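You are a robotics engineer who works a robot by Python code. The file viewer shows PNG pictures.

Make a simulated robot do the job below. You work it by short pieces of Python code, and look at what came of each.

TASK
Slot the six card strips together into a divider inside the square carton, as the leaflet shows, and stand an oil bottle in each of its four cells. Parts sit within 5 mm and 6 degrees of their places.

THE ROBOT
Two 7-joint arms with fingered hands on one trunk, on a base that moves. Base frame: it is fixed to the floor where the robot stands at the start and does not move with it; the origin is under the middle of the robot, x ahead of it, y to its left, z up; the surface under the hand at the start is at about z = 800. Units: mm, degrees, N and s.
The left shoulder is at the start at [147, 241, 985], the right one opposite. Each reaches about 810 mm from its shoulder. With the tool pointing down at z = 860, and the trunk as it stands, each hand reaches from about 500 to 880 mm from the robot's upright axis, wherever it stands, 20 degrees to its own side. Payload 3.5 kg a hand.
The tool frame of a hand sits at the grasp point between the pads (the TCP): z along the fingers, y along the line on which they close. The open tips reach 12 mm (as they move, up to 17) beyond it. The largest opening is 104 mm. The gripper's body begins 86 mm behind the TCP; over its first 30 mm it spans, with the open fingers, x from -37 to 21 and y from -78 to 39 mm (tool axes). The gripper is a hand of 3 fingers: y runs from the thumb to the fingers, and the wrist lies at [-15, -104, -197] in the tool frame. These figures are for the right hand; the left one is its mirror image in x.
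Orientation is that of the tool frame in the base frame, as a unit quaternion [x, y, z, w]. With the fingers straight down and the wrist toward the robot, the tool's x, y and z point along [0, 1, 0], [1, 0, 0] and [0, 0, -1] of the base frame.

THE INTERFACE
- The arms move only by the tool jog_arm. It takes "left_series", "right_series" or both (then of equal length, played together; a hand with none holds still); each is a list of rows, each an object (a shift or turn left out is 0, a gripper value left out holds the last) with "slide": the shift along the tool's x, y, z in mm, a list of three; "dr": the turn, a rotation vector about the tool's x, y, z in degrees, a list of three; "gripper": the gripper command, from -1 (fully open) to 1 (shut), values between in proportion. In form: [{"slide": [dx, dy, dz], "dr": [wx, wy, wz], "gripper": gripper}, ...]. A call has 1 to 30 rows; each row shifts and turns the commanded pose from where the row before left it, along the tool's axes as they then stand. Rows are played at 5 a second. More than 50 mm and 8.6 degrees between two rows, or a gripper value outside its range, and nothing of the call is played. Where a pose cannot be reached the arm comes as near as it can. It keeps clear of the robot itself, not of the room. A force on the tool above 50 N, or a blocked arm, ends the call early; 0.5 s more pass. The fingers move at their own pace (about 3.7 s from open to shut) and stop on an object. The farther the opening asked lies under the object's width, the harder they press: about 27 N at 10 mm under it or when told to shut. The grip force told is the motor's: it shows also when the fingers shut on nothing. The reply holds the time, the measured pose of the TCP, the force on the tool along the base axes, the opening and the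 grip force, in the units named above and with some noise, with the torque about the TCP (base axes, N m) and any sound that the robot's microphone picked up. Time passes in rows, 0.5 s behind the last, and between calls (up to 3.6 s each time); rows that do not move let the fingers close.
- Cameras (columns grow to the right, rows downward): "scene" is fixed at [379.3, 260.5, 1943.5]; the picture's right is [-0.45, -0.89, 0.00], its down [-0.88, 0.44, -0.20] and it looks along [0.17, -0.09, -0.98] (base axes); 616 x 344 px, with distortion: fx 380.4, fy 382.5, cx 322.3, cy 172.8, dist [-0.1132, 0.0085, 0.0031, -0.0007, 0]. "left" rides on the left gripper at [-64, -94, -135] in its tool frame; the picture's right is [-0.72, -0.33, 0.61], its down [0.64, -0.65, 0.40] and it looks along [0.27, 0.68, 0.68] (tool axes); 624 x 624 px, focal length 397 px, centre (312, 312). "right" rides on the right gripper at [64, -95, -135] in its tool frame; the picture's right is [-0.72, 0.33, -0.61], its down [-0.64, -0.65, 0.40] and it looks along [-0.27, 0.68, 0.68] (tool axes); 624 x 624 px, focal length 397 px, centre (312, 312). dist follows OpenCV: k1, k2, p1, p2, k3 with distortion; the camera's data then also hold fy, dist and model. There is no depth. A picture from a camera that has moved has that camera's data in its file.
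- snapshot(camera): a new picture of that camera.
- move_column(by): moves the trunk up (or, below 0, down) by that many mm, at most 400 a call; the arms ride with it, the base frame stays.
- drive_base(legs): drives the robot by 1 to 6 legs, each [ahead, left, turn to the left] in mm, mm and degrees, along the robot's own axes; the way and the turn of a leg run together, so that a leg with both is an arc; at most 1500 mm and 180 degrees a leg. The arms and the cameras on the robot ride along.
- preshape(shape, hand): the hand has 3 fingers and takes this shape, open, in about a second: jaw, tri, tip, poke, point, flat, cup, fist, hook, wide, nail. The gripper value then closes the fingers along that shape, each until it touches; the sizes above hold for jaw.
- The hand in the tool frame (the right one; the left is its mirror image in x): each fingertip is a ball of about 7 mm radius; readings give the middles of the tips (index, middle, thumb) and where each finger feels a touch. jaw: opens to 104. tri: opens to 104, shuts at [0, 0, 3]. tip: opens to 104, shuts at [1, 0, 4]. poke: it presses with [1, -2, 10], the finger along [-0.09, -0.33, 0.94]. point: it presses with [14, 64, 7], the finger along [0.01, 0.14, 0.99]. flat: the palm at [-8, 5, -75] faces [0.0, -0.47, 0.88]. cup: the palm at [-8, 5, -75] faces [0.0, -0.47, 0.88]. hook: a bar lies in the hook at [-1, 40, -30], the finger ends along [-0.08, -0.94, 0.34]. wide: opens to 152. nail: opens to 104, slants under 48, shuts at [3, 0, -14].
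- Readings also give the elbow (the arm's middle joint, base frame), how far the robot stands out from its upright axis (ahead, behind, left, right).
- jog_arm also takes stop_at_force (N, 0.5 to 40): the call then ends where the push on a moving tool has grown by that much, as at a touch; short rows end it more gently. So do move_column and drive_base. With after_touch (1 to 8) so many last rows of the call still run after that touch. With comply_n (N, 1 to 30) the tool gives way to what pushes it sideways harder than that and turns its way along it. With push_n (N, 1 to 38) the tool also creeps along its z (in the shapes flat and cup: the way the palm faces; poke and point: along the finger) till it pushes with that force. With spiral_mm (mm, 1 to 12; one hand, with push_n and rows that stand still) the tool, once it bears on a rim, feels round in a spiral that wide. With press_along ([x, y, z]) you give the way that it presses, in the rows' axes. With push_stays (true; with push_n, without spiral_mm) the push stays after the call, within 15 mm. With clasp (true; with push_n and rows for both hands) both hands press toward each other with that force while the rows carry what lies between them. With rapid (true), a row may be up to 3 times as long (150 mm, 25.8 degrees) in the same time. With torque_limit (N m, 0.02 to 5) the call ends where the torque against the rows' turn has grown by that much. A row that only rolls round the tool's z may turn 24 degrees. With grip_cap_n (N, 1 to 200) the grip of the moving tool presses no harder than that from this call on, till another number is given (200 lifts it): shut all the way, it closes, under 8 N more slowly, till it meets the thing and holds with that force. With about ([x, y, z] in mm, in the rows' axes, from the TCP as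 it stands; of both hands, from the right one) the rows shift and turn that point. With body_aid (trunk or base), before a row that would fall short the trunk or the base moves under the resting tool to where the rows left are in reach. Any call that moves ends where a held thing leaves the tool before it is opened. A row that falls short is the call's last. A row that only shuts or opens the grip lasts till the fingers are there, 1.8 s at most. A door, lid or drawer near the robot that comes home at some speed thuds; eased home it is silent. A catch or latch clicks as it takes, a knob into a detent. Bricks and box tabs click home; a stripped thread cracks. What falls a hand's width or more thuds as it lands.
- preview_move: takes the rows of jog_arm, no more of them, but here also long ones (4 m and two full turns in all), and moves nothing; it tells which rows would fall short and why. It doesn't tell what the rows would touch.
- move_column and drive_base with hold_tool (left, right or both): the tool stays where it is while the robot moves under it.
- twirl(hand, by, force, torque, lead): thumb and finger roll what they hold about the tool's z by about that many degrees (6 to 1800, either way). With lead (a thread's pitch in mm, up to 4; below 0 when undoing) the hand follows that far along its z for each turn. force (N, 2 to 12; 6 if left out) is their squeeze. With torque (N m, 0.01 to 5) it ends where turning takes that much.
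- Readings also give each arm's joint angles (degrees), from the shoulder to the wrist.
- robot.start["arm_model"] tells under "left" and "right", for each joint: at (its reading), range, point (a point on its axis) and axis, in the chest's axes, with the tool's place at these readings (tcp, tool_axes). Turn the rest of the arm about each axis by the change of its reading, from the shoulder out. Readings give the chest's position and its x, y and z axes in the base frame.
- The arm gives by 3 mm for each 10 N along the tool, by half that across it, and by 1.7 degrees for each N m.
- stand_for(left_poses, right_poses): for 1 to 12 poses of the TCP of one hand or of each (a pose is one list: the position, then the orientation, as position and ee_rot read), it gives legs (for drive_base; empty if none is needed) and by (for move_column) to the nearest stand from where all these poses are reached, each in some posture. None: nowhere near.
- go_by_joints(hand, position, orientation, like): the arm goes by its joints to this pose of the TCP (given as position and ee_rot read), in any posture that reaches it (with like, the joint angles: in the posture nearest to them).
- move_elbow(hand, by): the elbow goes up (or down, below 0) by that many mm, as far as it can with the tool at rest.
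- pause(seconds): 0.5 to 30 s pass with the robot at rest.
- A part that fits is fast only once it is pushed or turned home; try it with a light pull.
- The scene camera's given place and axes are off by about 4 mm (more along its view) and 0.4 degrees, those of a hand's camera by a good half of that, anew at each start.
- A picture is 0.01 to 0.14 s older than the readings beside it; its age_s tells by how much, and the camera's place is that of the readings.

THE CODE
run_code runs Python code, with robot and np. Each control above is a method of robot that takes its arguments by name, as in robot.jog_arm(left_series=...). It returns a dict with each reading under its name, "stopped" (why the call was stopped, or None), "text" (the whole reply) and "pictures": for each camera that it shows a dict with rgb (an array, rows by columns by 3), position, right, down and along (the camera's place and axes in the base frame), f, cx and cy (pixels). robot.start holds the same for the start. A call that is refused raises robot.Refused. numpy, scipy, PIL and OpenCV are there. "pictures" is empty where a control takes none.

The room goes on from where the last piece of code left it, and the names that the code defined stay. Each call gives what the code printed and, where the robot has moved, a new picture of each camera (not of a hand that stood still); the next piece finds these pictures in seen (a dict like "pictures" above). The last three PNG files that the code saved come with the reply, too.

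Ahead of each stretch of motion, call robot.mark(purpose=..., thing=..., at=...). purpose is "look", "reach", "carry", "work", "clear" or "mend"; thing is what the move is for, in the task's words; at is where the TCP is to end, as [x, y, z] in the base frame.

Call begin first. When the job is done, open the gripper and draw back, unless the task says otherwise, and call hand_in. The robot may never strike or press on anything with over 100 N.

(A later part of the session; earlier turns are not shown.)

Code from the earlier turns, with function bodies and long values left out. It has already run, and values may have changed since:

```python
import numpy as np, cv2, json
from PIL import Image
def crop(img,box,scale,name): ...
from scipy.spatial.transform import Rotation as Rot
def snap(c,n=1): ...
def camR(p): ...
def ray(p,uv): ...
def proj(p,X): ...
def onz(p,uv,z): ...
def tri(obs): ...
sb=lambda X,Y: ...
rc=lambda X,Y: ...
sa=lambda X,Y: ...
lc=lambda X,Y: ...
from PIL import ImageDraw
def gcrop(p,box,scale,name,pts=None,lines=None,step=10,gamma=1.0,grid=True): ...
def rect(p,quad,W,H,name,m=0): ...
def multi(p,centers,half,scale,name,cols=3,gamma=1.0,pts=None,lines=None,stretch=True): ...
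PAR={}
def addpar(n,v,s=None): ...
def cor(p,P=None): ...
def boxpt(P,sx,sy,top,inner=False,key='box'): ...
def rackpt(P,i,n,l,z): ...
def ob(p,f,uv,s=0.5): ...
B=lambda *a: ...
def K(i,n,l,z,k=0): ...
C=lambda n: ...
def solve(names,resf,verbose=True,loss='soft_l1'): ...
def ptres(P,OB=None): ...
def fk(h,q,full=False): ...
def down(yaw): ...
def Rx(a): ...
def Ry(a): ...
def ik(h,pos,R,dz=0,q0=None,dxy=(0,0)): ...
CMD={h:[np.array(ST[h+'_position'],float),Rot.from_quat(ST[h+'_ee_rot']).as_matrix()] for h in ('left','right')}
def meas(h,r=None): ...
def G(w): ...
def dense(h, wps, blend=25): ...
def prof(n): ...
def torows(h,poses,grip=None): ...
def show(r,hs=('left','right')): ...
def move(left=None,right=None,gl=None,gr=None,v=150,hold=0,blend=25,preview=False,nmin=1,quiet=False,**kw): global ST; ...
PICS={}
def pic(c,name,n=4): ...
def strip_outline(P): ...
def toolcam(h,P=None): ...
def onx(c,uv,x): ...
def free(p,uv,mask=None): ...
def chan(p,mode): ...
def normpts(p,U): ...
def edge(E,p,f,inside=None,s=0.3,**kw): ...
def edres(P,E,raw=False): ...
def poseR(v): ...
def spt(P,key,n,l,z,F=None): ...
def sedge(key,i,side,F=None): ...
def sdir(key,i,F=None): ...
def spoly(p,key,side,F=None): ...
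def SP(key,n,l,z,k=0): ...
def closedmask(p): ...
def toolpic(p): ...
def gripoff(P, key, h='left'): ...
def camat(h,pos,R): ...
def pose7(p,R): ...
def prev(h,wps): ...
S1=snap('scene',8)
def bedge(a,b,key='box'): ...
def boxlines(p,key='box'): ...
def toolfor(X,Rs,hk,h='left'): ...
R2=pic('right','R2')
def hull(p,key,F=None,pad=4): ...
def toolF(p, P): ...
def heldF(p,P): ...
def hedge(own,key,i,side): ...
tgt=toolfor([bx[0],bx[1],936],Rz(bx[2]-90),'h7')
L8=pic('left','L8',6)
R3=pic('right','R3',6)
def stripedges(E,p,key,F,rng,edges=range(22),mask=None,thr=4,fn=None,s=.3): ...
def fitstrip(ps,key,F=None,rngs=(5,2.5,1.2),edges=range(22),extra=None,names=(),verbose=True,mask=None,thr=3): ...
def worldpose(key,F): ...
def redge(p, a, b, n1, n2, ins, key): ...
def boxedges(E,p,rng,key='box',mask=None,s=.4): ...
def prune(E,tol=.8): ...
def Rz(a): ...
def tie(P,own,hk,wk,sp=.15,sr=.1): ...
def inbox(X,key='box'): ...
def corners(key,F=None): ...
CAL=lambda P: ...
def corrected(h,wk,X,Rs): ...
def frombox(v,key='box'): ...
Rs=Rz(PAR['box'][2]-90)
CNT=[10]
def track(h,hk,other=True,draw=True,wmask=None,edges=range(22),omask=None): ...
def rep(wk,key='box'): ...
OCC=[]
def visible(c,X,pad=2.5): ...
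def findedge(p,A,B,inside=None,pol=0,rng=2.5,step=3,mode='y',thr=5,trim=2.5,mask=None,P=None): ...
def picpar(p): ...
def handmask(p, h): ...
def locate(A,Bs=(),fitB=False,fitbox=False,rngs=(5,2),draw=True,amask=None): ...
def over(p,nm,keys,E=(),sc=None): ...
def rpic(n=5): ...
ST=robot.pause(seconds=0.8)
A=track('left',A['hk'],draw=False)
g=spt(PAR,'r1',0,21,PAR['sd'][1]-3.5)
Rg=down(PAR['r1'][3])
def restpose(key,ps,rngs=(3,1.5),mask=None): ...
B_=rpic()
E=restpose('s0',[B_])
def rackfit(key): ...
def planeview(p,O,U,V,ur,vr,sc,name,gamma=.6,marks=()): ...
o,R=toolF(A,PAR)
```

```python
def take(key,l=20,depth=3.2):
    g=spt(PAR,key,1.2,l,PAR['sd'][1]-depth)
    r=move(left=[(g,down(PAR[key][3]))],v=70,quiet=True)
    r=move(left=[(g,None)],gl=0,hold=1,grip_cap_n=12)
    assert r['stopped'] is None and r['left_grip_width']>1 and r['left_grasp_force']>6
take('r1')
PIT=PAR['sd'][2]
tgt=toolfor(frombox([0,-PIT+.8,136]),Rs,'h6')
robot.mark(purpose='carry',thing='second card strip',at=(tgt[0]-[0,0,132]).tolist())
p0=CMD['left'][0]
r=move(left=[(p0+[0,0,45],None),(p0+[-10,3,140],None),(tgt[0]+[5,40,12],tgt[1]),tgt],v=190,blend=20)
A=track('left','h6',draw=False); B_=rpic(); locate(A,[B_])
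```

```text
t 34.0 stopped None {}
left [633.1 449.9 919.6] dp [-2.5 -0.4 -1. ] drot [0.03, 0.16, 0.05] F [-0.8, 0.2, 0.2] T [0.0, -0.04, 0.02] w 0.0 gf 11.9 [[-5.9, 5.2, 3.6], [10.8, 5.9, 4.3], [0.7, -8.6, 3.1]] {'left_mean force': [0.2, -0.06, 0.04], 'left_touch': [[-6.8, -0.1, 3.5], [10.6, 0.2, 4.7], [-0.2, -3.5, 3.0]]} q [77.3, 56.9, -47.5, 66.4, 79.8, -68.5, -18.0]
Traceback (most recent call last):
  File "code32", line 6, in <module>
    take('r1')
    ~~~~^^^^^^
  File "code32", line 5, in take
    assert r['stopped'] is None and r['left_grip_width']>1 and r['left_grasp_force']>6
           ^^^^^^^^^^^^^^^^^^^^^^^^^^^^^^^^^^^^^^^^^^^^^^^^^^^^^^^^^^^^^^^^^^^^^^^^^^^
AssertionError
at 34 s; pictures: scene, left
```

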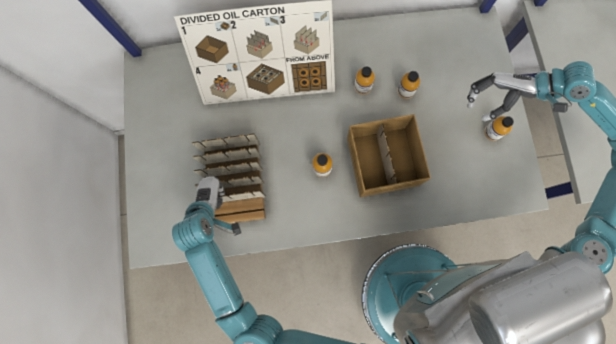

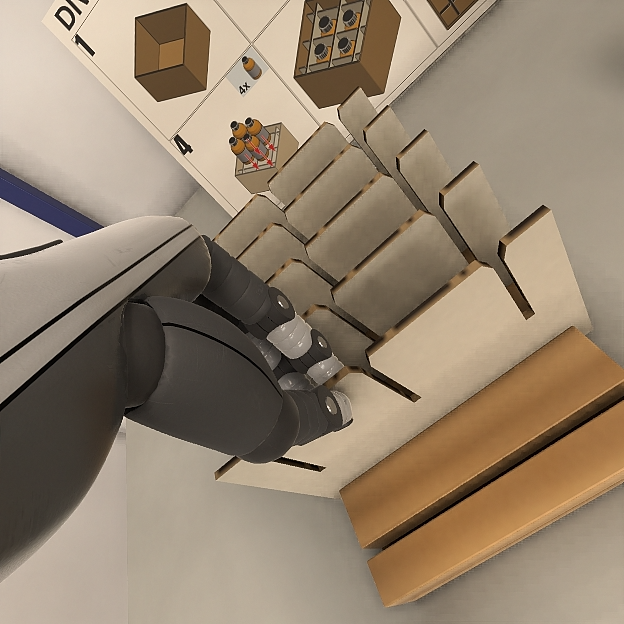

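```python
def take(key,l=20,depth=3.2):
    g=spt(PAR,key,1.2,l,PAR['sd'][1]-depth)
    r=move(left=[(g,down(PAR[key][3]))],v=70,quiet=True)
    r=move(left=[(g,None)],gl=0,hold=1,grip_cap_n=12)
    assert r['stopped'] is None and r['left_grasp_force']>6
A=track('left','h4',draw=False,edges=range(21))
PIT=PAR['sd'][2]
tgt=toolfor(frombox([0,-PIT+.8,138]),Rs,'h6')
robot.mark(purpose='carry',thing='second card strip',at=(tgt[0]-[0,0,134]).tolist())
p0=CMD['left'][0]
r=move(left=[(p0+[0,0,45],None),(p0+[-10,3,140],None),(tgt[0]+[5,40,12],tgt[1]),tgt],v=190,blend=20)
A=track('left','h6',draw=False); B_=rpic(); locate(A,[B_])
```

```text
in hand [-1.99, -20.65, -106.4, -0.05, -0.0, 0.02] n 285 rms 0.1
t 39.4 stopped None {}
left [ 532.7  -86.7 1046.6] dp [-0.9 -0.4  1.2] drot [-0.25, 0.01, 0.19] F [0.4, 0.4, -0.6] T [0.02, 0.02, 0.01] w 0.0 gf 11.9 [[-4.5, 6.1, 4.1], [11.3, 5.4, 4.4], [0.7, -8.6, 3.1]] {'left_touch': [[-4.7, -0.5, 4.0], [9.5, -0.1, 2.9], [0.0, -3.6, 2.8]]} q [101.4, -2.9, -57.8, 51.3, 101.6, -89.3, -49.4]
in hand [-7.65, -19.94, -106.31, 1.35, 3.39, 0.32] n 281 rms 0.22
pic [0.15, -1.06, -1.7, 0.03, 0.03, -0.01] box [532.45, -17.68, -16.08] rms 0.17 tool-cmd [-0.5  0.4  1.9] [-0.13, 0.07, 0.09]
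w26 angles [1.25, -0.48, -0.13] corners [[-89.9, -66.8, 139.8], [87.9, -63.0, 139.3], [-89.7, -65.9, 250.6], [88.2, -62.0, 250.2]]
at 39 s; pictures: scene, left, a.png, b.png
```

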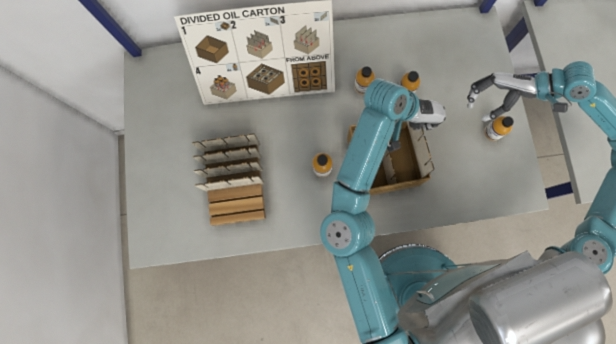

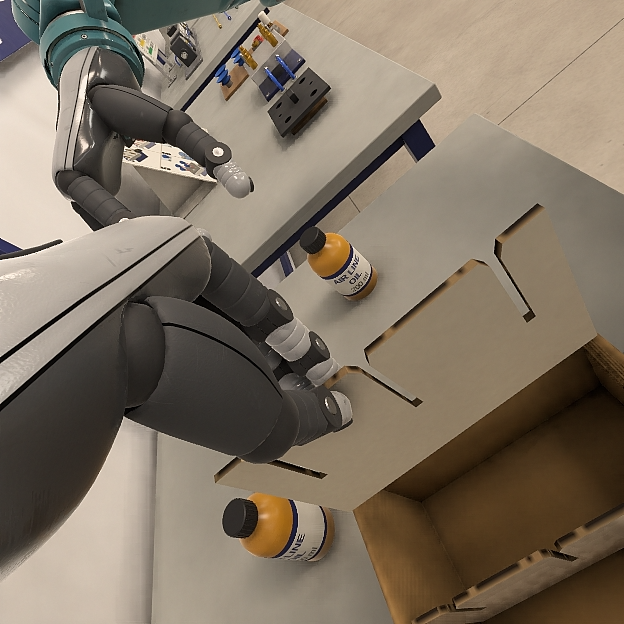

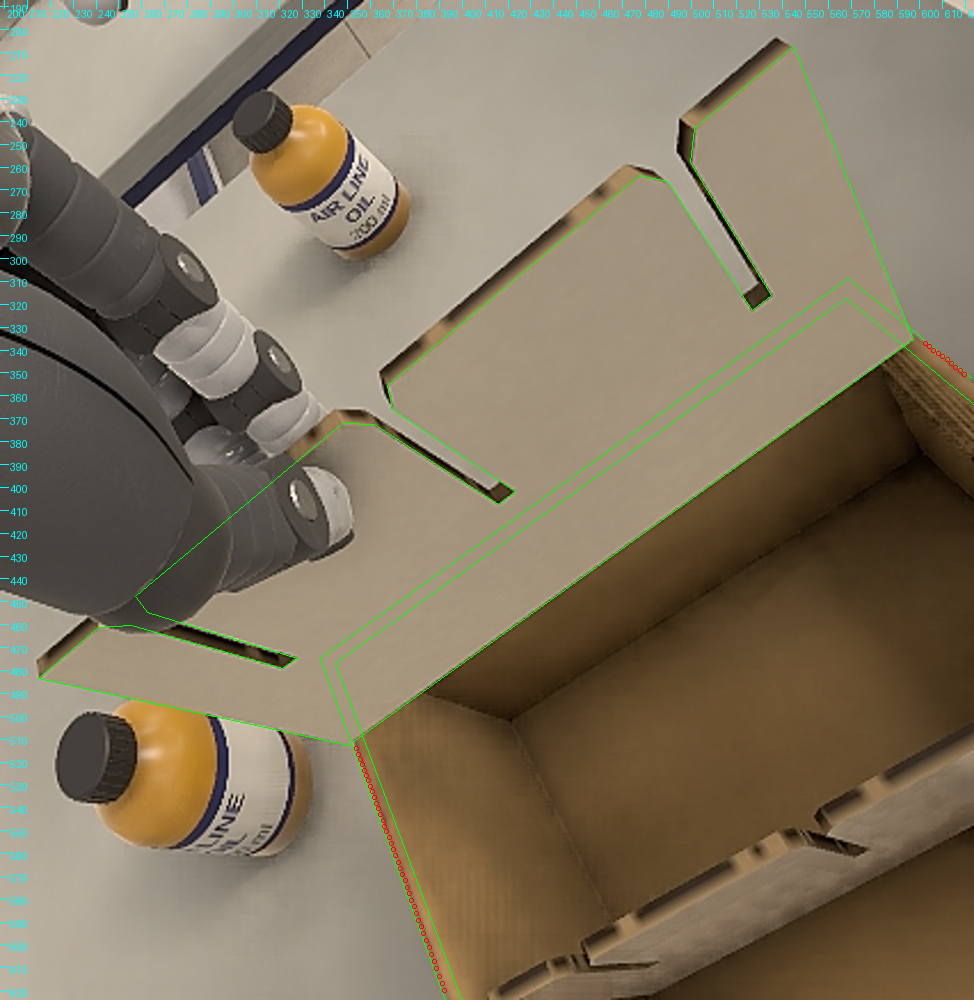

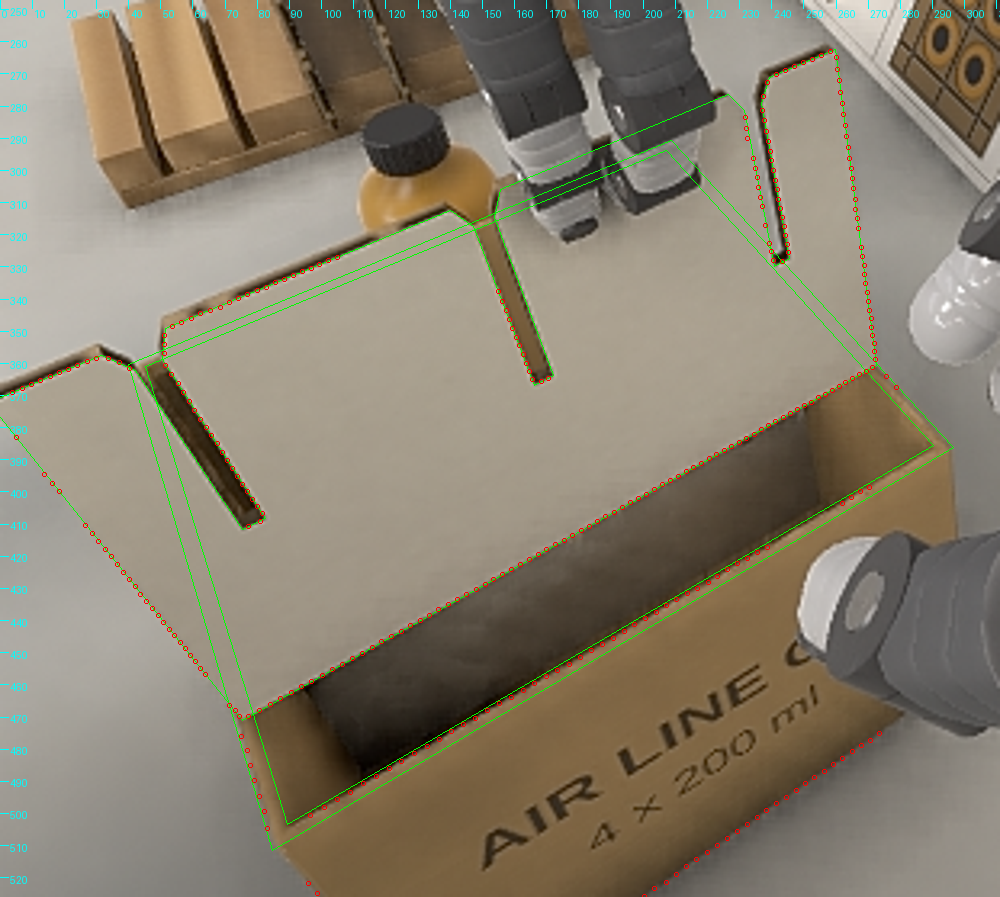

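```python
Y1=-PIT+1.2
a=corrected('left',A['wk'],frombox([0,Y1,131]),Rs); b=corrected('left',A['wk'],frombox([0,Y1,115]),Rs); c_=corrected('left',A['wk'],frombox([0,Y1+.5,14]),Rs)
r=move(left=[a,b],v=25,blend=3,stop_at_force=3)
assert r['stopped'] is None
A=track('left',A['hk'],draw=False); B_=rpic(); locate(A,[B_],draw=False)
assert abs(PAR[A['wk']][5])<1.2 and inbox(corners(A['wk']))[:2,2].max()<120
r=move(left=[corrected('left',A['wk'],frombox([0,Y1+.5,13]),Rs)],v=55)
A=track('left',A['hk'],draw=False); B_=rpic(); locate(A,[B_])
def knuckle(A,px):
    o,R=toolF(A,PAR); X=onx(toolcam('left'),px,-14.5); return X,inbox(o+R@X)
gcrop(A,(260,270,380,400),7,'c.png',gamma=.7)
```

```text
t 41.2 stopped None {}
left [ 534.4  -86.7 1021.1] dp [0.2 0.3 0.2] drot [-0.03, 0.02, 0.15] F [0.2, -0.1, -0.4] T [-0.04, 0.02, 0.05] w 0.0 gf 12.0 [[-4.5, 6.1, 4.1], [11.3, 5.4, 4.4], [0.7, -8.6, 3.1]] {'left_touch': [[-4.6, 0.0, 4.1], [9.9, 0.7, 2.9], [-0.1, -3.6, 3.2]]} q [101.8, -1.3, -66.0, 52.0, 107.7, -84.9, -52.4]
in hand [-7.49, -19.85, -106.48, 1.28, 3.23, 0.36] n 320 rms 0.15
pic [-0.72, 0.35, -0.97, -0.05, 0.03, 0.07] box [532.45, -17.68, -16.08] rms 0.24 tool-cmd [-0.6 -0.   2.1] [-0.03, 0.0, 0.19]
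w28 angles [-0.0, -0.03, 0.0] corners [[-88.9, -64.5, 115.1], [89.0, -64.5, 115.1], [-88.9, -64.4, 225.9], [89.0, -64.4, 226.0]]
t 44.1 stopped None {}
left [533.4 -86.2 919.5] dp [-1.  -0.   0.7] drot [-0.3, -0.05, 0.16] F [-0.1, 0.5, 0.5] T [-0.05, -0.01, 0.01] w 0.0 gf 12.2 [[-4.5, 6.1, 4.1], [11.3, 5.4, 4.4], [0.7, -8.6, 3.1]] {'left_touch': [[-4.9, -0.1, 3.6], [9.2, 0.7, 2.2], [0.0, -4.1, 3.5]]} q [91.2, 1.4, -70.4, 56.9, 103.7, -76.8, -56.3]
in hand [-7.65, -19.79, -105.9, 1.58, 3.43, 0.45] n 331 rms 0.23
pic [1.08, -1.16, -0.66, -0.06, 0.1, 0.09] box [532.45, -17.68, -16.08] rms 0.41 tool-cmd [-1.4  0.4  1.7] [0.02, -0.16, 0.18]
w30 angles [0.25, 0.39, 0.11] corners [[-89.3, -63.7, 12.7], [88.6, -62.9, 13.0], [-89.5, -64.4, 123.6], [88.4, -63.6, 123.9]]
at 44 s; pictures: scene, left, a.png, b.png, c.png
```

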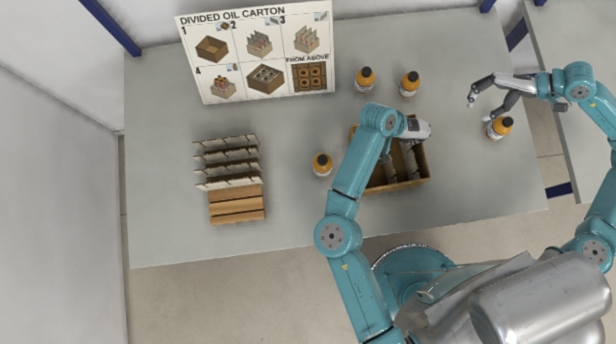

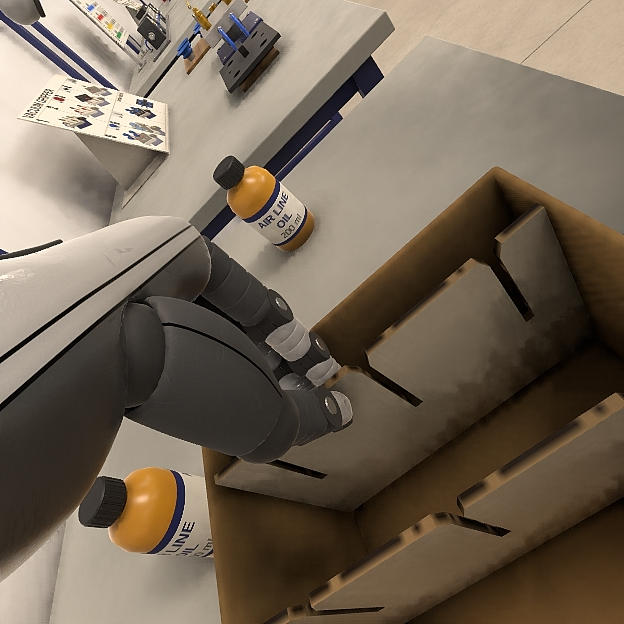

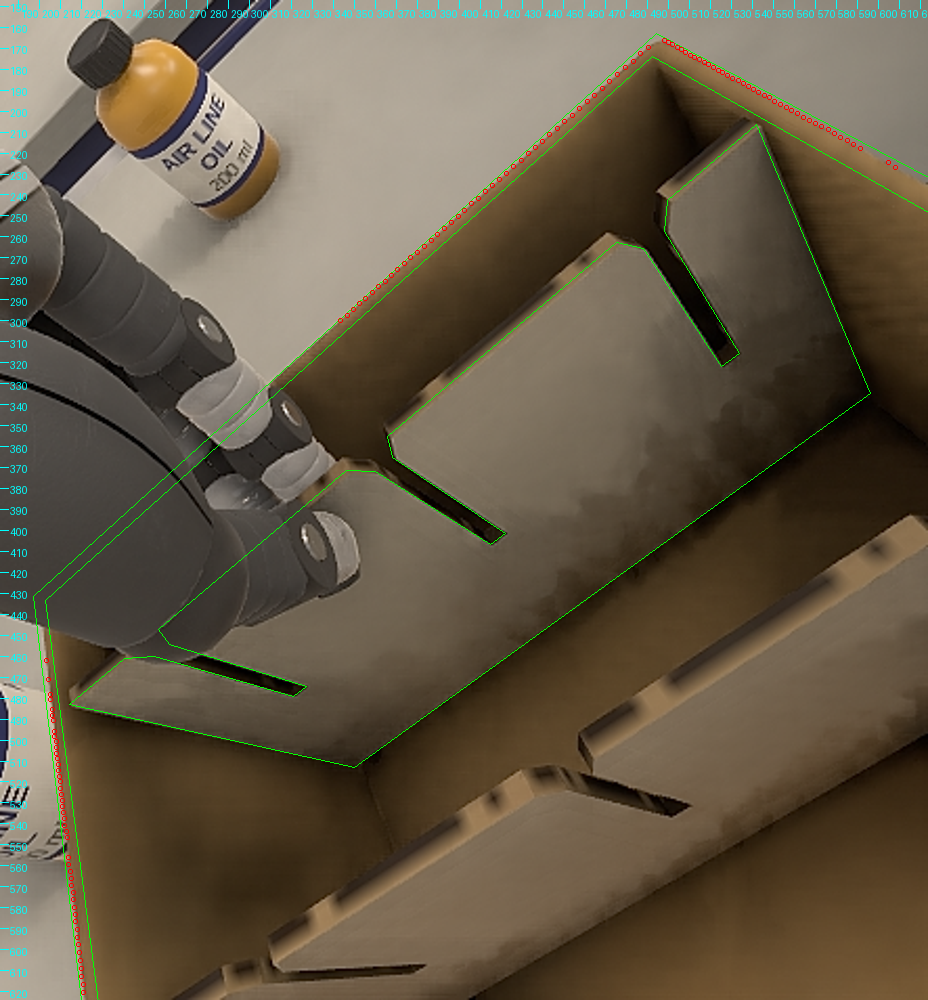

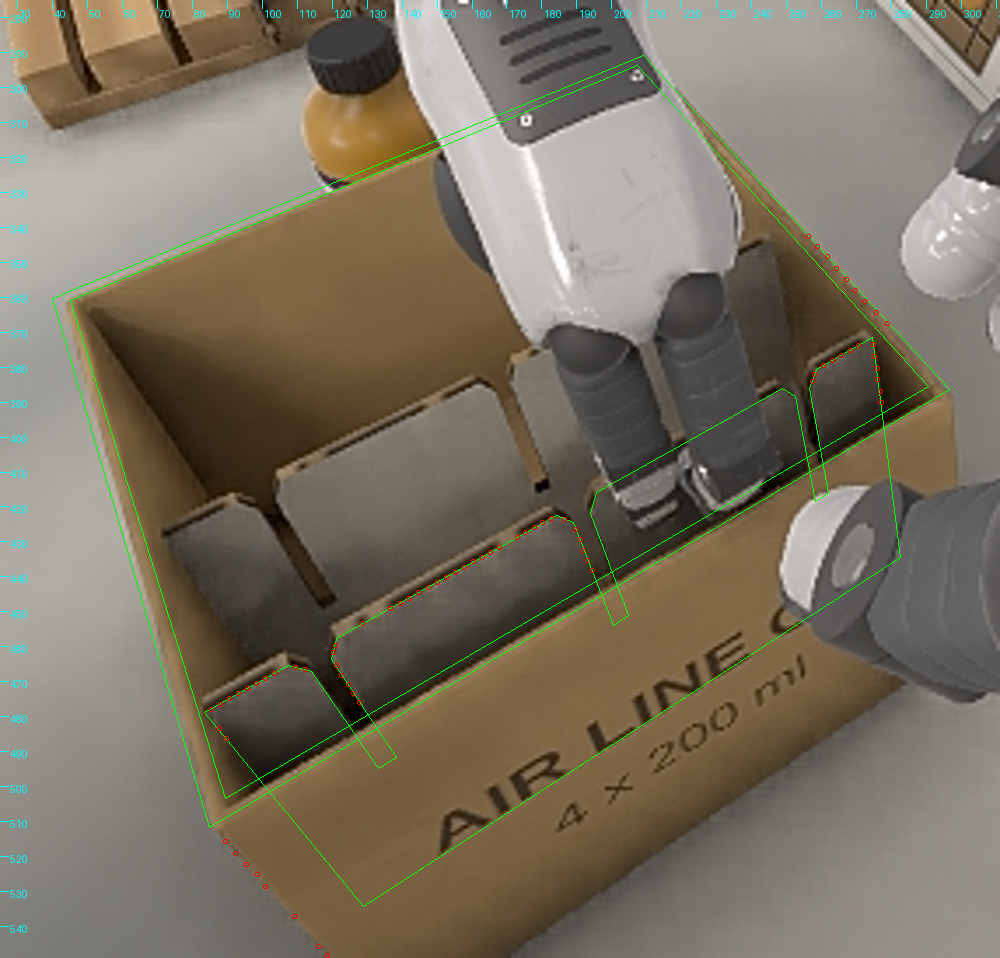

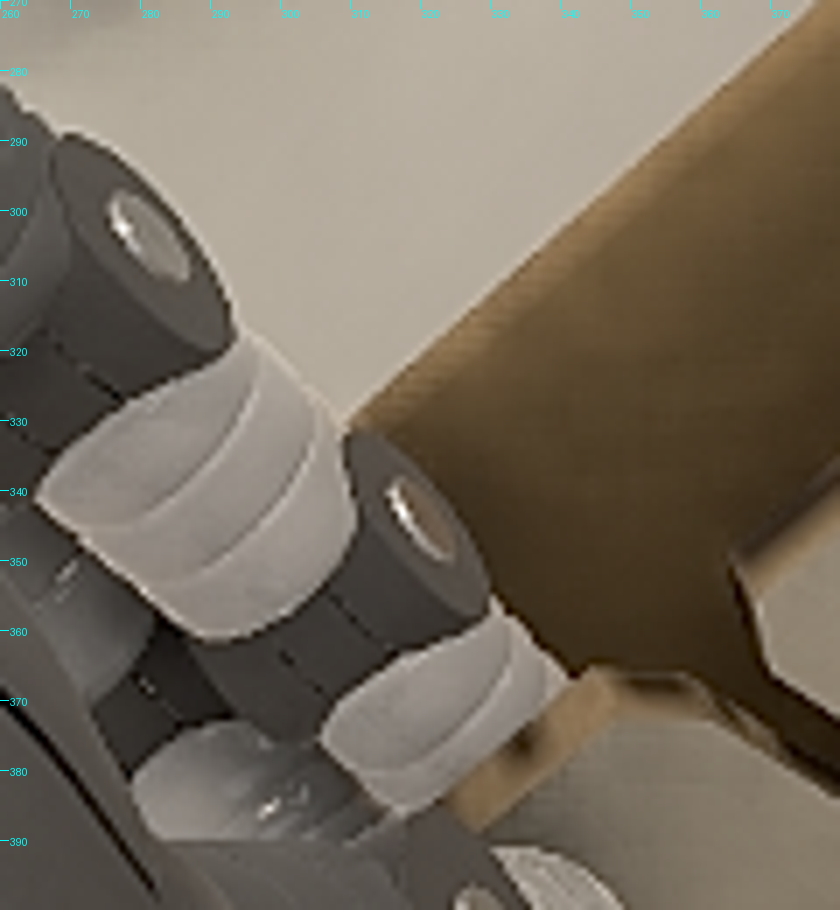

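```python
def gray(p):
    g=chan(p,'y'); from scipy.ndimage import gaussian_filter
    g=np.log(g+15); g=g-gaussian_filter(g,8); return np.clip(128+g*110,0,255).astype(np.uint8)
def flow(p,q,U,win=15):
    U=np.float32(U)-.5
    V,st,err=cv2.calcOpticalFlowPyrLK(gray(p),gray(q),U[:,None],None,winSize=(win,win),maxLevel=1,criteria=(3,50,.001))
    return V[:,0]+.5,(st[:,0]>0)&(err[:,0]<9)
# static points in the right picture: leaflet, bottle, rack base
Q=np.array([PAR['q%d'%i] for i in (1,2,3,4)]); ln=np.linalg.svd(Q-Q.mean(0))[2][2]
m=np.zeros((624,624),np.uint8); cv2.fillPoly(m,[np.int32([(264,78),(398,123),(345,240),(305,298),(220,212)])],255)
U=cv2.goodFeaturesToTrack(gray(R3),60,.05,8,mask=m)[:,0]+.5; c3=cor(R3)
X=[]
for u in U:
    o,d=ray(c3,u); X.append(o+d*((Q.mean(0)-o)@ln)/(d@ln))
STAT=[(R3,U,np.array(X))]
Bq=[p for p in PICS.values() if p['cam']=='right' and p['id']=='pic_R2']; print([k for k,p in PICS.items() if p['cam']=='right'])
for b in Bq:
    V,ok=flow(R3,b,U); print(ok.sum(),np.round(np.median((V-U)[ok],0),2).tolist(),end=' | ')
    V,ok=flow(R2,b,[(155,510),(175,497),(200,482),(215,494),(190,507),(139,565)]); print(np.round(V-np.array([(155,510),(175,497),(200,482),(215,494),(190,507),(139,565)]),1).tolist(),np.round(flow(R2,b,[(40,309)])[0]-[40,309],1).tolist())
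print(robot.snapshot(camera='right')['pictures']['right']['position'],R3['position'],ST['right_position'],ST['chest position'])
S2=snap('scene',8);S2['cam']='scene'; print(np.round(flow(S1,S2,[(429,178),(420,183),(366,78),(412,80)],9)[0]-np.array([(429,178),(420,183),(366,78),(412,80)]),2).tolist())
print(knuckle(A,(320.2,344.3)))
```

```text
['R1', 'R2', 'R3', 'B11', 'B12', 'B14', 'B16', 'B18', 'B20', 'B22', 'B23', 'B27', 'B29', 'B31']
24 [0.6399999856948853, 0.4399999976158142] | [[0.0, 0.0], [0.0, 0.0], [0.0, 0.0], [0.0, 0.0], [0.0, 0.0], [0.0, 0.0]] [[0.0, 0.0]]
60 [0.0, 0.0] | [[0.5, -0.0], [0.4, -0.0], [0.4, -0.1], [0.3, -0.1], [0.5, -0.1], [1.0, -0.1]] [[2.7, -15.2]]
60 [-0.009999999776482582, 0.05999999865889549] | [[0.6, 0.1], [0.5, 0.0], [0.4, -0.0], [0.3, -0.1], [0.5, -0.0], [0.9, -0.1]] [[-0.3, -0.0]]
60 [-0.019999999552965164, 0.05999999865889549] | [[0.6, 0.1], [0.5, 0.0], [0.4, -0.0], [0.3, -0.1], [0.5, -0.0], [0.9, -0.1]] [[-0.3, -0.0]]
60 [-0.029999999329447746, -0.05999999865889549] | [[0.5, 0.0], [0.4, -0.0], [0.4, -0.1], [0.3, -0.1], [0.5, -0.1], [1.0, -0.1]] [[-0.4, -0.1]]
60 [0.019999999552965164, 0.05000000074505806] | [[0.6, -0.0], [0.6, -0.1], [0.5, -0.1], [0.4, -0.1], [0.6, -0.1], [0.9, -0.2]] [[-0.4, -0.1]]
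60 [-0.009999999776482582, 0.10000000149011612] | [[0.6, 0.1], [0.5, 0.0], [0.4, -0.0], [0.3, -0.1], [0.5, -0.0], [0.9, -0.1]] [[-0.3, 0.0]]
60 [-0.009999999776482582, 0.10000000149011612] | [[0.6, 0.1], [0.5, 0.0], [0.4, -0.0], [0.3, -0.1], [0.5, -0.0], [0.9, -0.1]] [[-0.3, 0.0]]
60 [-0.009999999776482582, 0.07000000029802322] | [[0.6, 0.0], [0.5, -0.0], [0.4, -0.0], [0.3, -0.1], [0.5, -0.0], [0.9, -0.1]] [[-0.3, -0.0]]
60 [-0.03999999910593033, 0.07000000029802322] | [[0.5, 0.1], [0.5, 0.1], [0.4, 0.0], [0.3, -0.0], [0.5, 0.0], [0.8, -0.1]] [[-0.3, 0.1]]
60 [0.019999999552965164, -0.15000000596046448] | [[0.6, -0.2], [0.5, -0.3], [0.4, -0.3], [0.3, -0.2], [0.5, -0.3], [0.9, -0.4]] [[-0.4, -0.2]]
60 [-0.009999999776482582, 0.03999999910593033] | [[0.6, -0.0], [0.5, -0.0], [0.4, -0.1], [0.3, -0.1], [0.6, -0.1], [0.9, -0.2]] [[-0.2, -0.0]]
57 [0.03999999910593033, 0.20999999344348907] | [[1.0, 1.6], [1.1, 1.6], [1.2, 1.6], [1.1, 1.6], [1.1, 1.4], [1.2, 1.2]] [[-0.3, 0.0]]
[ 416.9 -293.3 1219.3] [ 416.9 -293.4 1219.3] [500.7, -218.3, 1080.4] [73.4, -0.1, 1122.0]
[[0.4, -0.17], [-4.24, -1.35], [-0.07, 0.03], [0.11, 0.1]]
(array([-14.5,   7.4, -16.7]), array([  4.8, -71.4, 136.4]))
at 44 s; pictures: none, as the robot has not moved
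```

```python
def locate2(A,Bs=(),keys=(),fitB=False,fitbox=True,rngs=(5,2.5,1.5),draw=True,amask=None,held=True):
    wk,hk=(A['wk'],A['hk']) if held else (None,None)
    if held: OCC.append(wk)
    names=[A['id']]+([wk,hk] if held else [])+([b['id'] for b in Bs] if fitB else [])+(['box'] if fitbox else [])+list(keys); b0=PAR['box'].copy(); k0={k:PAR[k].copy() for k in keys}
    def res(P):
        r=[edres(P,E+(A['E'] if held else [])),(P['box']-b0)/[3,3,1.5]]
        if held: r.append(tie(P,A,hk,wk))
        for k in keys:
            r.append((P[k]-k0[k])/[3,3,3,2,2,2])
            if k in LOW: r.append([(P[k][2]-P['zt'][0]-4.2)/.3,P[k][5]/.1])
        return np.concatenate(r)
    try:
        for rng in list(rngs)+[None]:
            if rng is not None:
                E=[]; boxedges(E,A,rng,mask=amask)
                for k in keys: stripedges(E,A,k,None,rng*.8,mask=amask,thr=3)
                for b in Bs:
                    m=handmask(b,A['cam']); boxedges(E,b,min(rng,3.5),mask=m)
                    for k in list(keys)+([wk] if held else []): stripedges(E,b,k,None,rng*.6,mask=m,thr=3)
            else: E=prune(E,.8)
            solve(names,res,verbose=False)
    finally:
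        if held: OCC.remove(wk)
    A['EB']=E
    print('pic',np.round(PAR[A['id']],2).tolist(),'box',np.round(PAR['box'],2).tolist(),'rms',np.std(np.concatenate(edres(PAR,E,True))).round(2),'tool-cmd',toolF(A,PAR)[0]-CMD[A['cam']][0],np.round(np.degrees(Rot.from_matrix(toolF(A,PAR)[1]@CMD[A['cam']][1].T).as_rotvec()),2).tolist())
    ks=([wk] if held else [])+list(keys)
    for k in ks: rep(k)
    if draw:
        for p,nm in zip([A]+list(Bs),['a.png','b.png']): over(p,nm,ks,E)
LOW=['s0','s1','s2']
def handmask(p,h):
    o,R=meas(h); m=-1 if h=='left' else 1; c=cor(p); out=[]
    rings=[(-21,17,-18,18,13),(-28,24,-45,52,-30),(-38,26,-60,42,-90),(-42,26,-95,20,-135),(-60,35,-150,-55,-200),(-70,45,-190,-70,-290)]
    pp=[[(x,y,q[4]) for q in (a,b) for x in q[:2] for y in q[2:4]] for a,b in zip(rings[:-1],rings[1:])]
    pp.append([(64+a,-95+b,-135+d) for a in (-25,25) for b in (-25,25) for d in (-25,25)]+[(0,-100,-200)])
    for pts in pp:
        X=o+(np.array(pts)*[m,1,1])@R.T; X=X[(X-c['position'])@c['along']>20]
        if len(X)>2: out.append(cv2.convexHull(np.float32(proj(c,X)))[:,0])
    return out
locate2(A,[B_],['s0'])
```

```text
pic [0.1, -0.85, -0.2, 0.17, 0.1, -0.02] box [532.73, -20.14, -16.59] rms 0.27 tool-cmd [-1.1 -0.7  2.1] [-0.13, 0.04, 0.1]
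w30 angles [0.77, 0.08, 0.07] corners [[-89.7, -63.2, 13.3], [88.1, -60.8, 13.5], [-89.9, -63.4, 124.2], [88.0, -61.0, 124.4]]
s0 angles [1.09, -0.19, -0.01] corners [[-89.5, -1.8, 4.7], [88.4, 1.6, 4.7], [-89.5, -1.4, 115.6], [88.4, 1.9, 115.6]]
at 44 s; pictures: a.png, b.png
```

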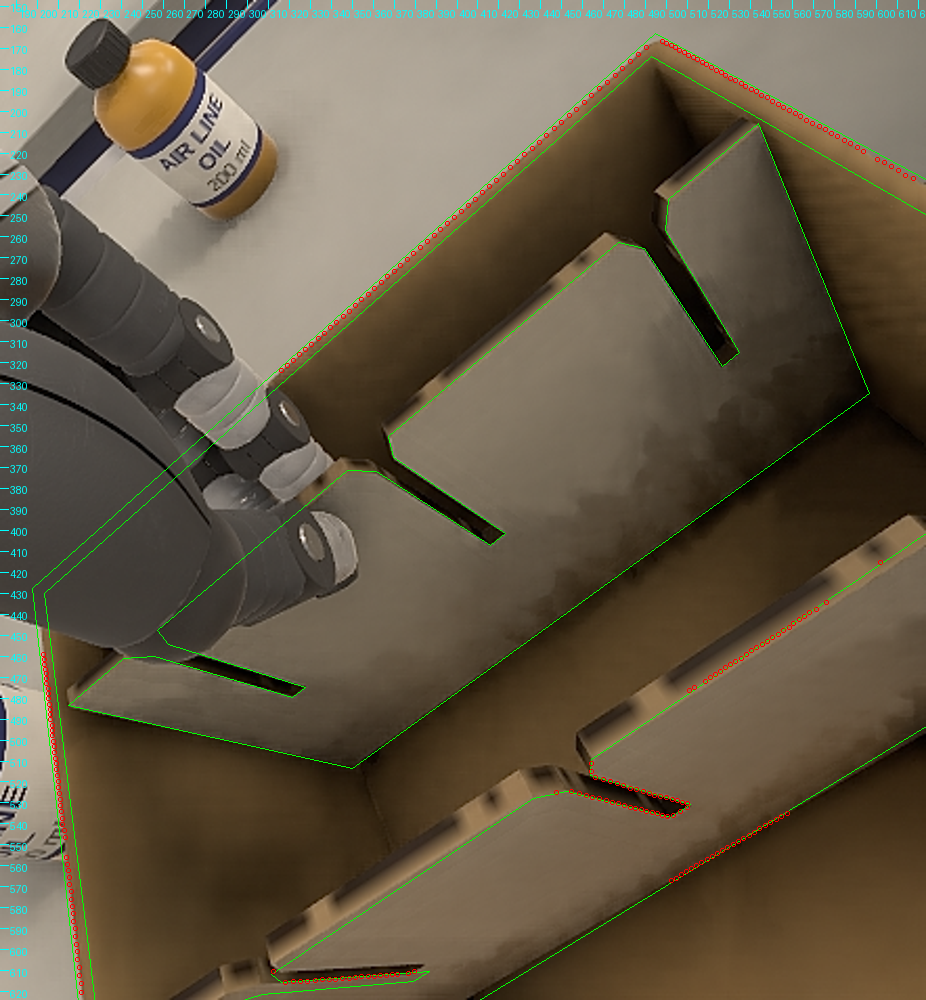

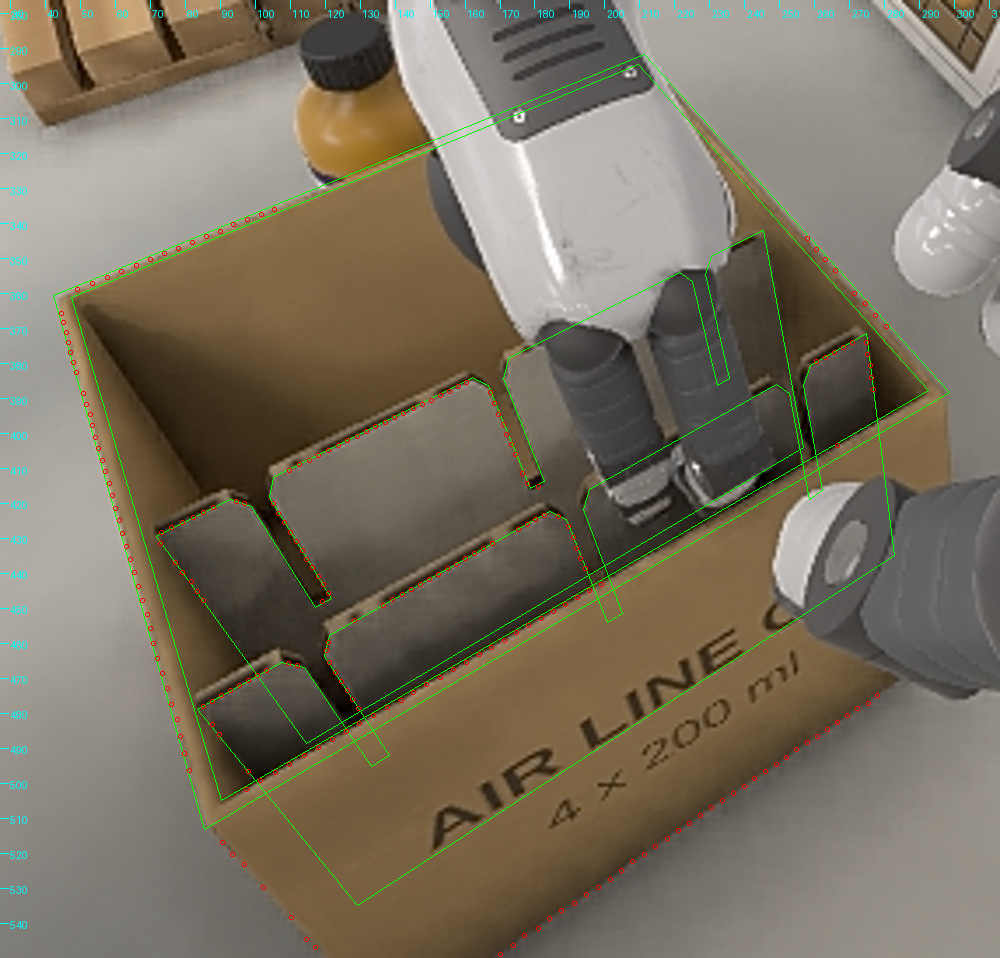

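```python
Rs=Rz(PAR['box'][2]-90+.2); Y1=-65.0
a=corrected('left',A['wk'],frombox([0,Y1+1,13.3]),Rs@Ry(-5)); b=corrected('left',A['wk'],frombox([0,Y1,8]),Rs@Ry(-7))
r=move(left=[a,b],v=30,blend=6)
A=track('left',A['hk'],draw=False); B_=rpic(); locate2(A,[B_],['s0'],rngs=(6,4,2.5,1.5))
```

```text
t 46.2 stopped None {}
left [536.8 -75.8 914.2] dp [-1.2  1.3  1.4] drot [-0.32, -0.24, 0.01] F [-0.3, -0.3, 1.5] T [0.02, -0.02, 0.0] w 0.0 gf 12.4 [[-4.5, 6.1, 4.1], [11.3, 5.4, 4.4], [0.7, -8.6, 3.1]] {'left_touch': [[-4.8, -0.1, 4.4], [10.2, 0.6, 3.1], [0.1, -3.7, 3.2]]} q [87.1, 4.4, -66.6, 57.5, 106.6, -75.9, -62.0]
in hand [-8.0, -19.68, -105.86, 1.48, 3.69, 0.52] n 290 rms 0.29
pic [-0.81, -1.1, -0.58, 0.01, -0.0, -0.02] box [532.73, -20.54, -16.63] rms 0.29 tool-cmd [-1.4 -0.4  1.5] [-0.26, -0.1, -0.07]
w32 angles [-0.09, -6.81, 0.26] corners [[-89.1, -64.3, 6.9], [88.8, -64.5, 7.7], [-89.5, -51.2, 117.0], [88.4, -51.4, 117.8]]
s0 angles [0.08, 0.21, 0.16] corners [[-89.2, -0.1, 4.2], [88.7, 0.2, 4.7], [-89.5, -0.5, 115.1], [88.4, -0.2, 115.6]]
at 46 s; pictures: scene, left, a.png, b.png
```

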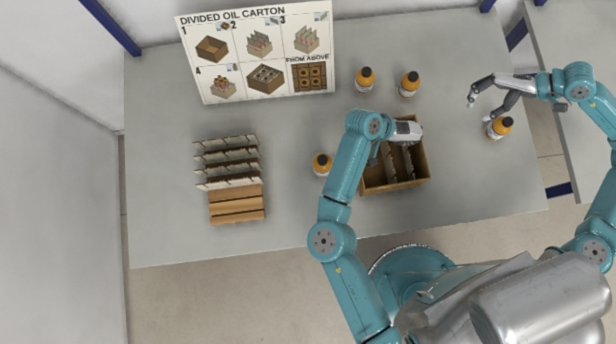

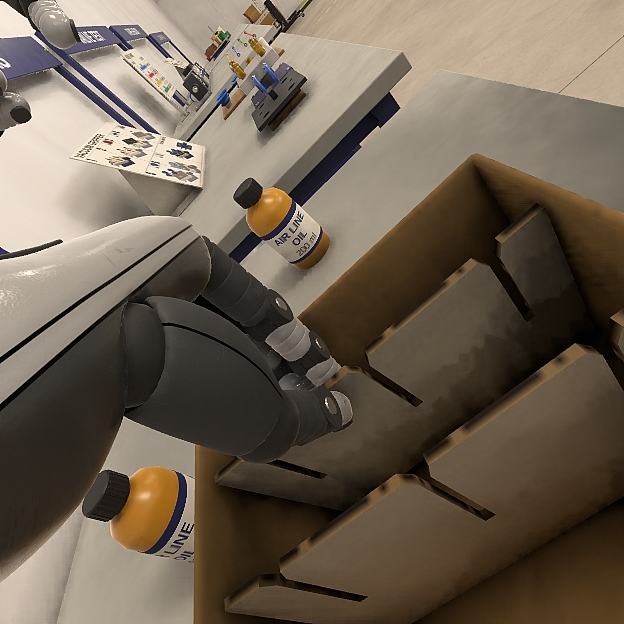

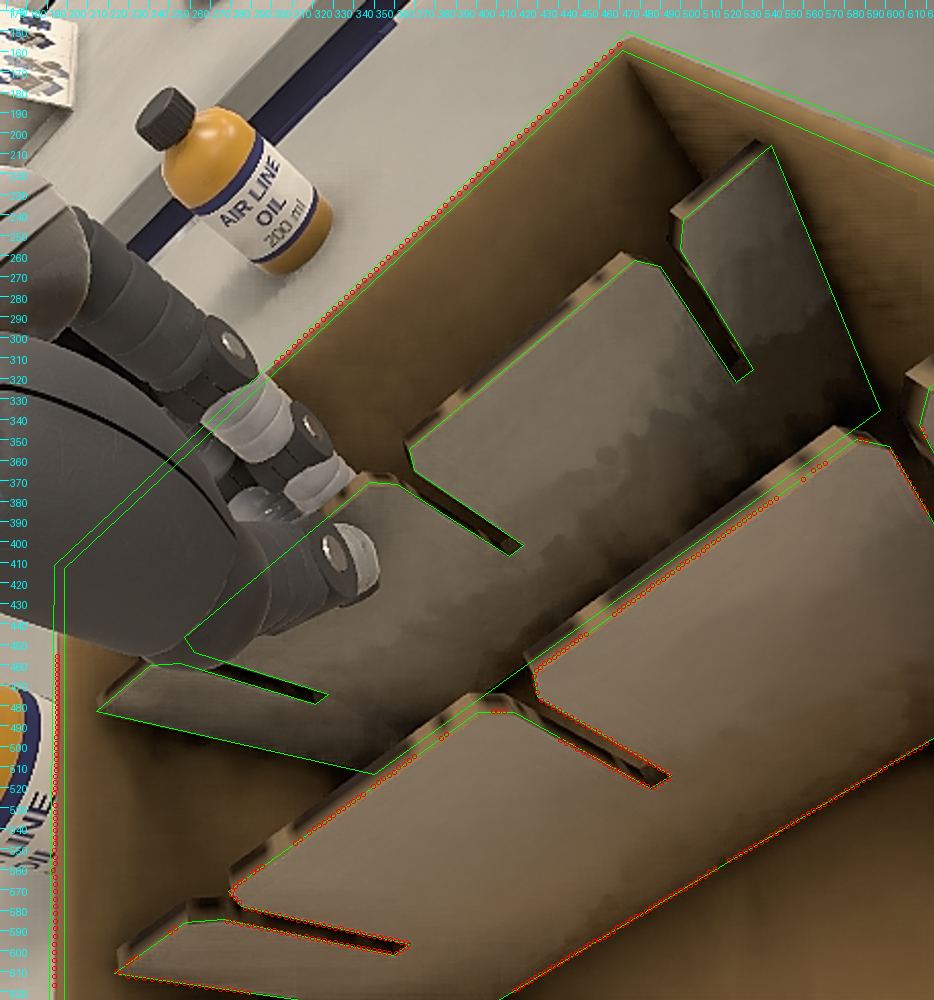

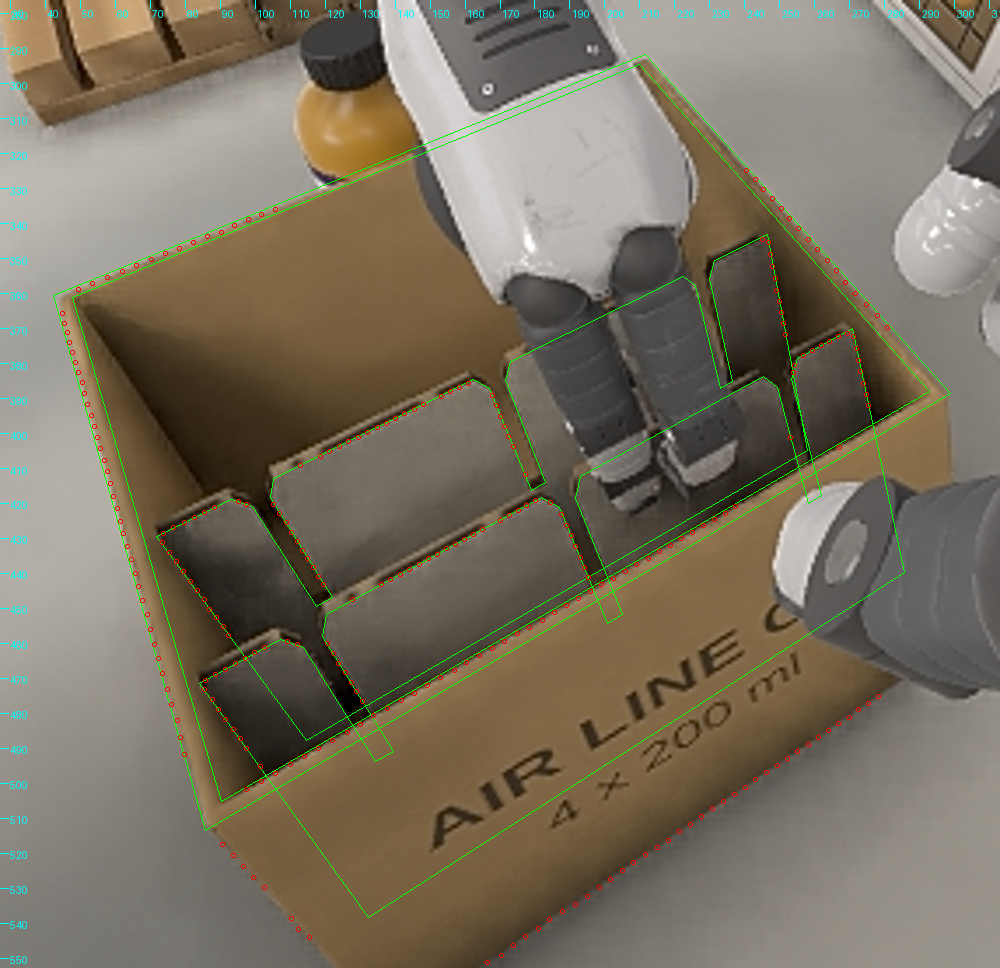

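```python
Rs=Rz(PAR['box'][2]-90)
r=move(left=[corrected('left',A['wk'],frombox([0,Y1,3.8]),Rs@Ry(-7))],v=8,hold=3,stop_at_force=2.5)
A=track('left',A['hk'],draw=False,edges=range(21)); B_=rpic(); locate2(A,[B_],['s0'],draw=False)
if r.get('left_mean force',[0,0,1])[2]>0.25 or inbox(PAR[A['wk']][:3])[2]<4.8:
    r=move(left=[(CMD['left'][0],None)],gl=10,hold=1)
    A=track('left',A['hk'],draw=False,edges=range(21)); B_=rpic(); locate2(A,[B_],['s0'])
```

```text
t 47.9 stopped stopped in row 6 (left hand): the force on the tool changed by as much as was asked; the commanded pose now lies on the row's line, as far along as the tool got {}
left [537.1 -76.7 910.4] dp [0. 0. 0.] drot [0.0, 0.0, 0.0] F [0.7, 0.5, 1.3] T [-0.02, 0.0, -0.03] w 0.0 gf 11.9 [[-4.5, 6.1, 4.1], [11.3, 5.4, 4.4], [0.7, -8.6, 3.1]] {'left_mean force': [0.01, 0.0, 2.31], 'left_touch': [[-5.0, -0.2, 3.8], [11.0, 0.6, 2.8], [0.4, -4.3, 3.5]]} q [87.0, 3.9, -66.6, 56.2, 106.7, -76.3, -62.4]
in hand [-8.18, -19.19, -105.96, 1.15, 3.81, 0.76] n 246 rms 0.23
pic [0.98, -1.23, 0.52, 0.02, -0.37, 0.06] box [532.74, -20.44, -16.68] rms 0.32 tool-cmd [ 0.2 -1.4  0.6] [-0.34, -0.13, 0.01]
w34 angles [-0.33, -7.0, 0.16] corners [[-88.4, -64.2, 4.1], [89.5, -65.2, 4.6], [-88.6, -50.7, 114.2], [89.3, -51.6, 114.7]]
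s0 angles [0.32, 0.27, 0.03] corners [[-89.3, -1.0, 5.5], [88.6, -0.0, 5.6], [-89.4, -1.5, 116.3], [88.5, -0.5, 116.4]]
t 49.2 stopped None {}
left [537.1 -76.7 910.2] dp [ 0.   0.  -0.2] drot [-0.0, 0.0, -0.0] F [-0.5, -0.2, 0.7] T [-0.03, 0.02, -0.03] w 9.8 gf 0.1 [[-6.6, 12.0, 4.0], [11.1, 11.6, 4.3], [-1.0, -13.3, 3.3]] {'left_mean force': [-0.27, 0.07, 0.3]} q [87.0, 3.9, -66.6, 56.2, 106.7, -76.3, -62.5]
in hand [-8.08, -19.19, -105.68, 1.16, 2.8, 0.78] n 247 rms 0.24
pic [0.04, -0.27, 0.56, 0.19, -0.14, -0.04] box [532.72, -20.43, -16.65] rms 0.33 tool-cmd [ 0.7 -1.5  0.3] [-0.27, 0.12, -0.16]
w36 angles [-0.34, -7.99, 0.09] corners [[-88.6, -64.2, 4.2], [89.3, -65.2, 4.5], [-88.6, -48.7, 114.0], [89.3, -49.8, 114.3]]
s0 angles [0.66, 0.64, 0.11] corners [[-89.2, -1.3, 6.3], [88.7, 0.7, 6.7], [-89.4, -2.6, 117.2], [88.5, -0.5, 117.5]]
at 49 s; pictures: scene, left, a.png, b.png
```

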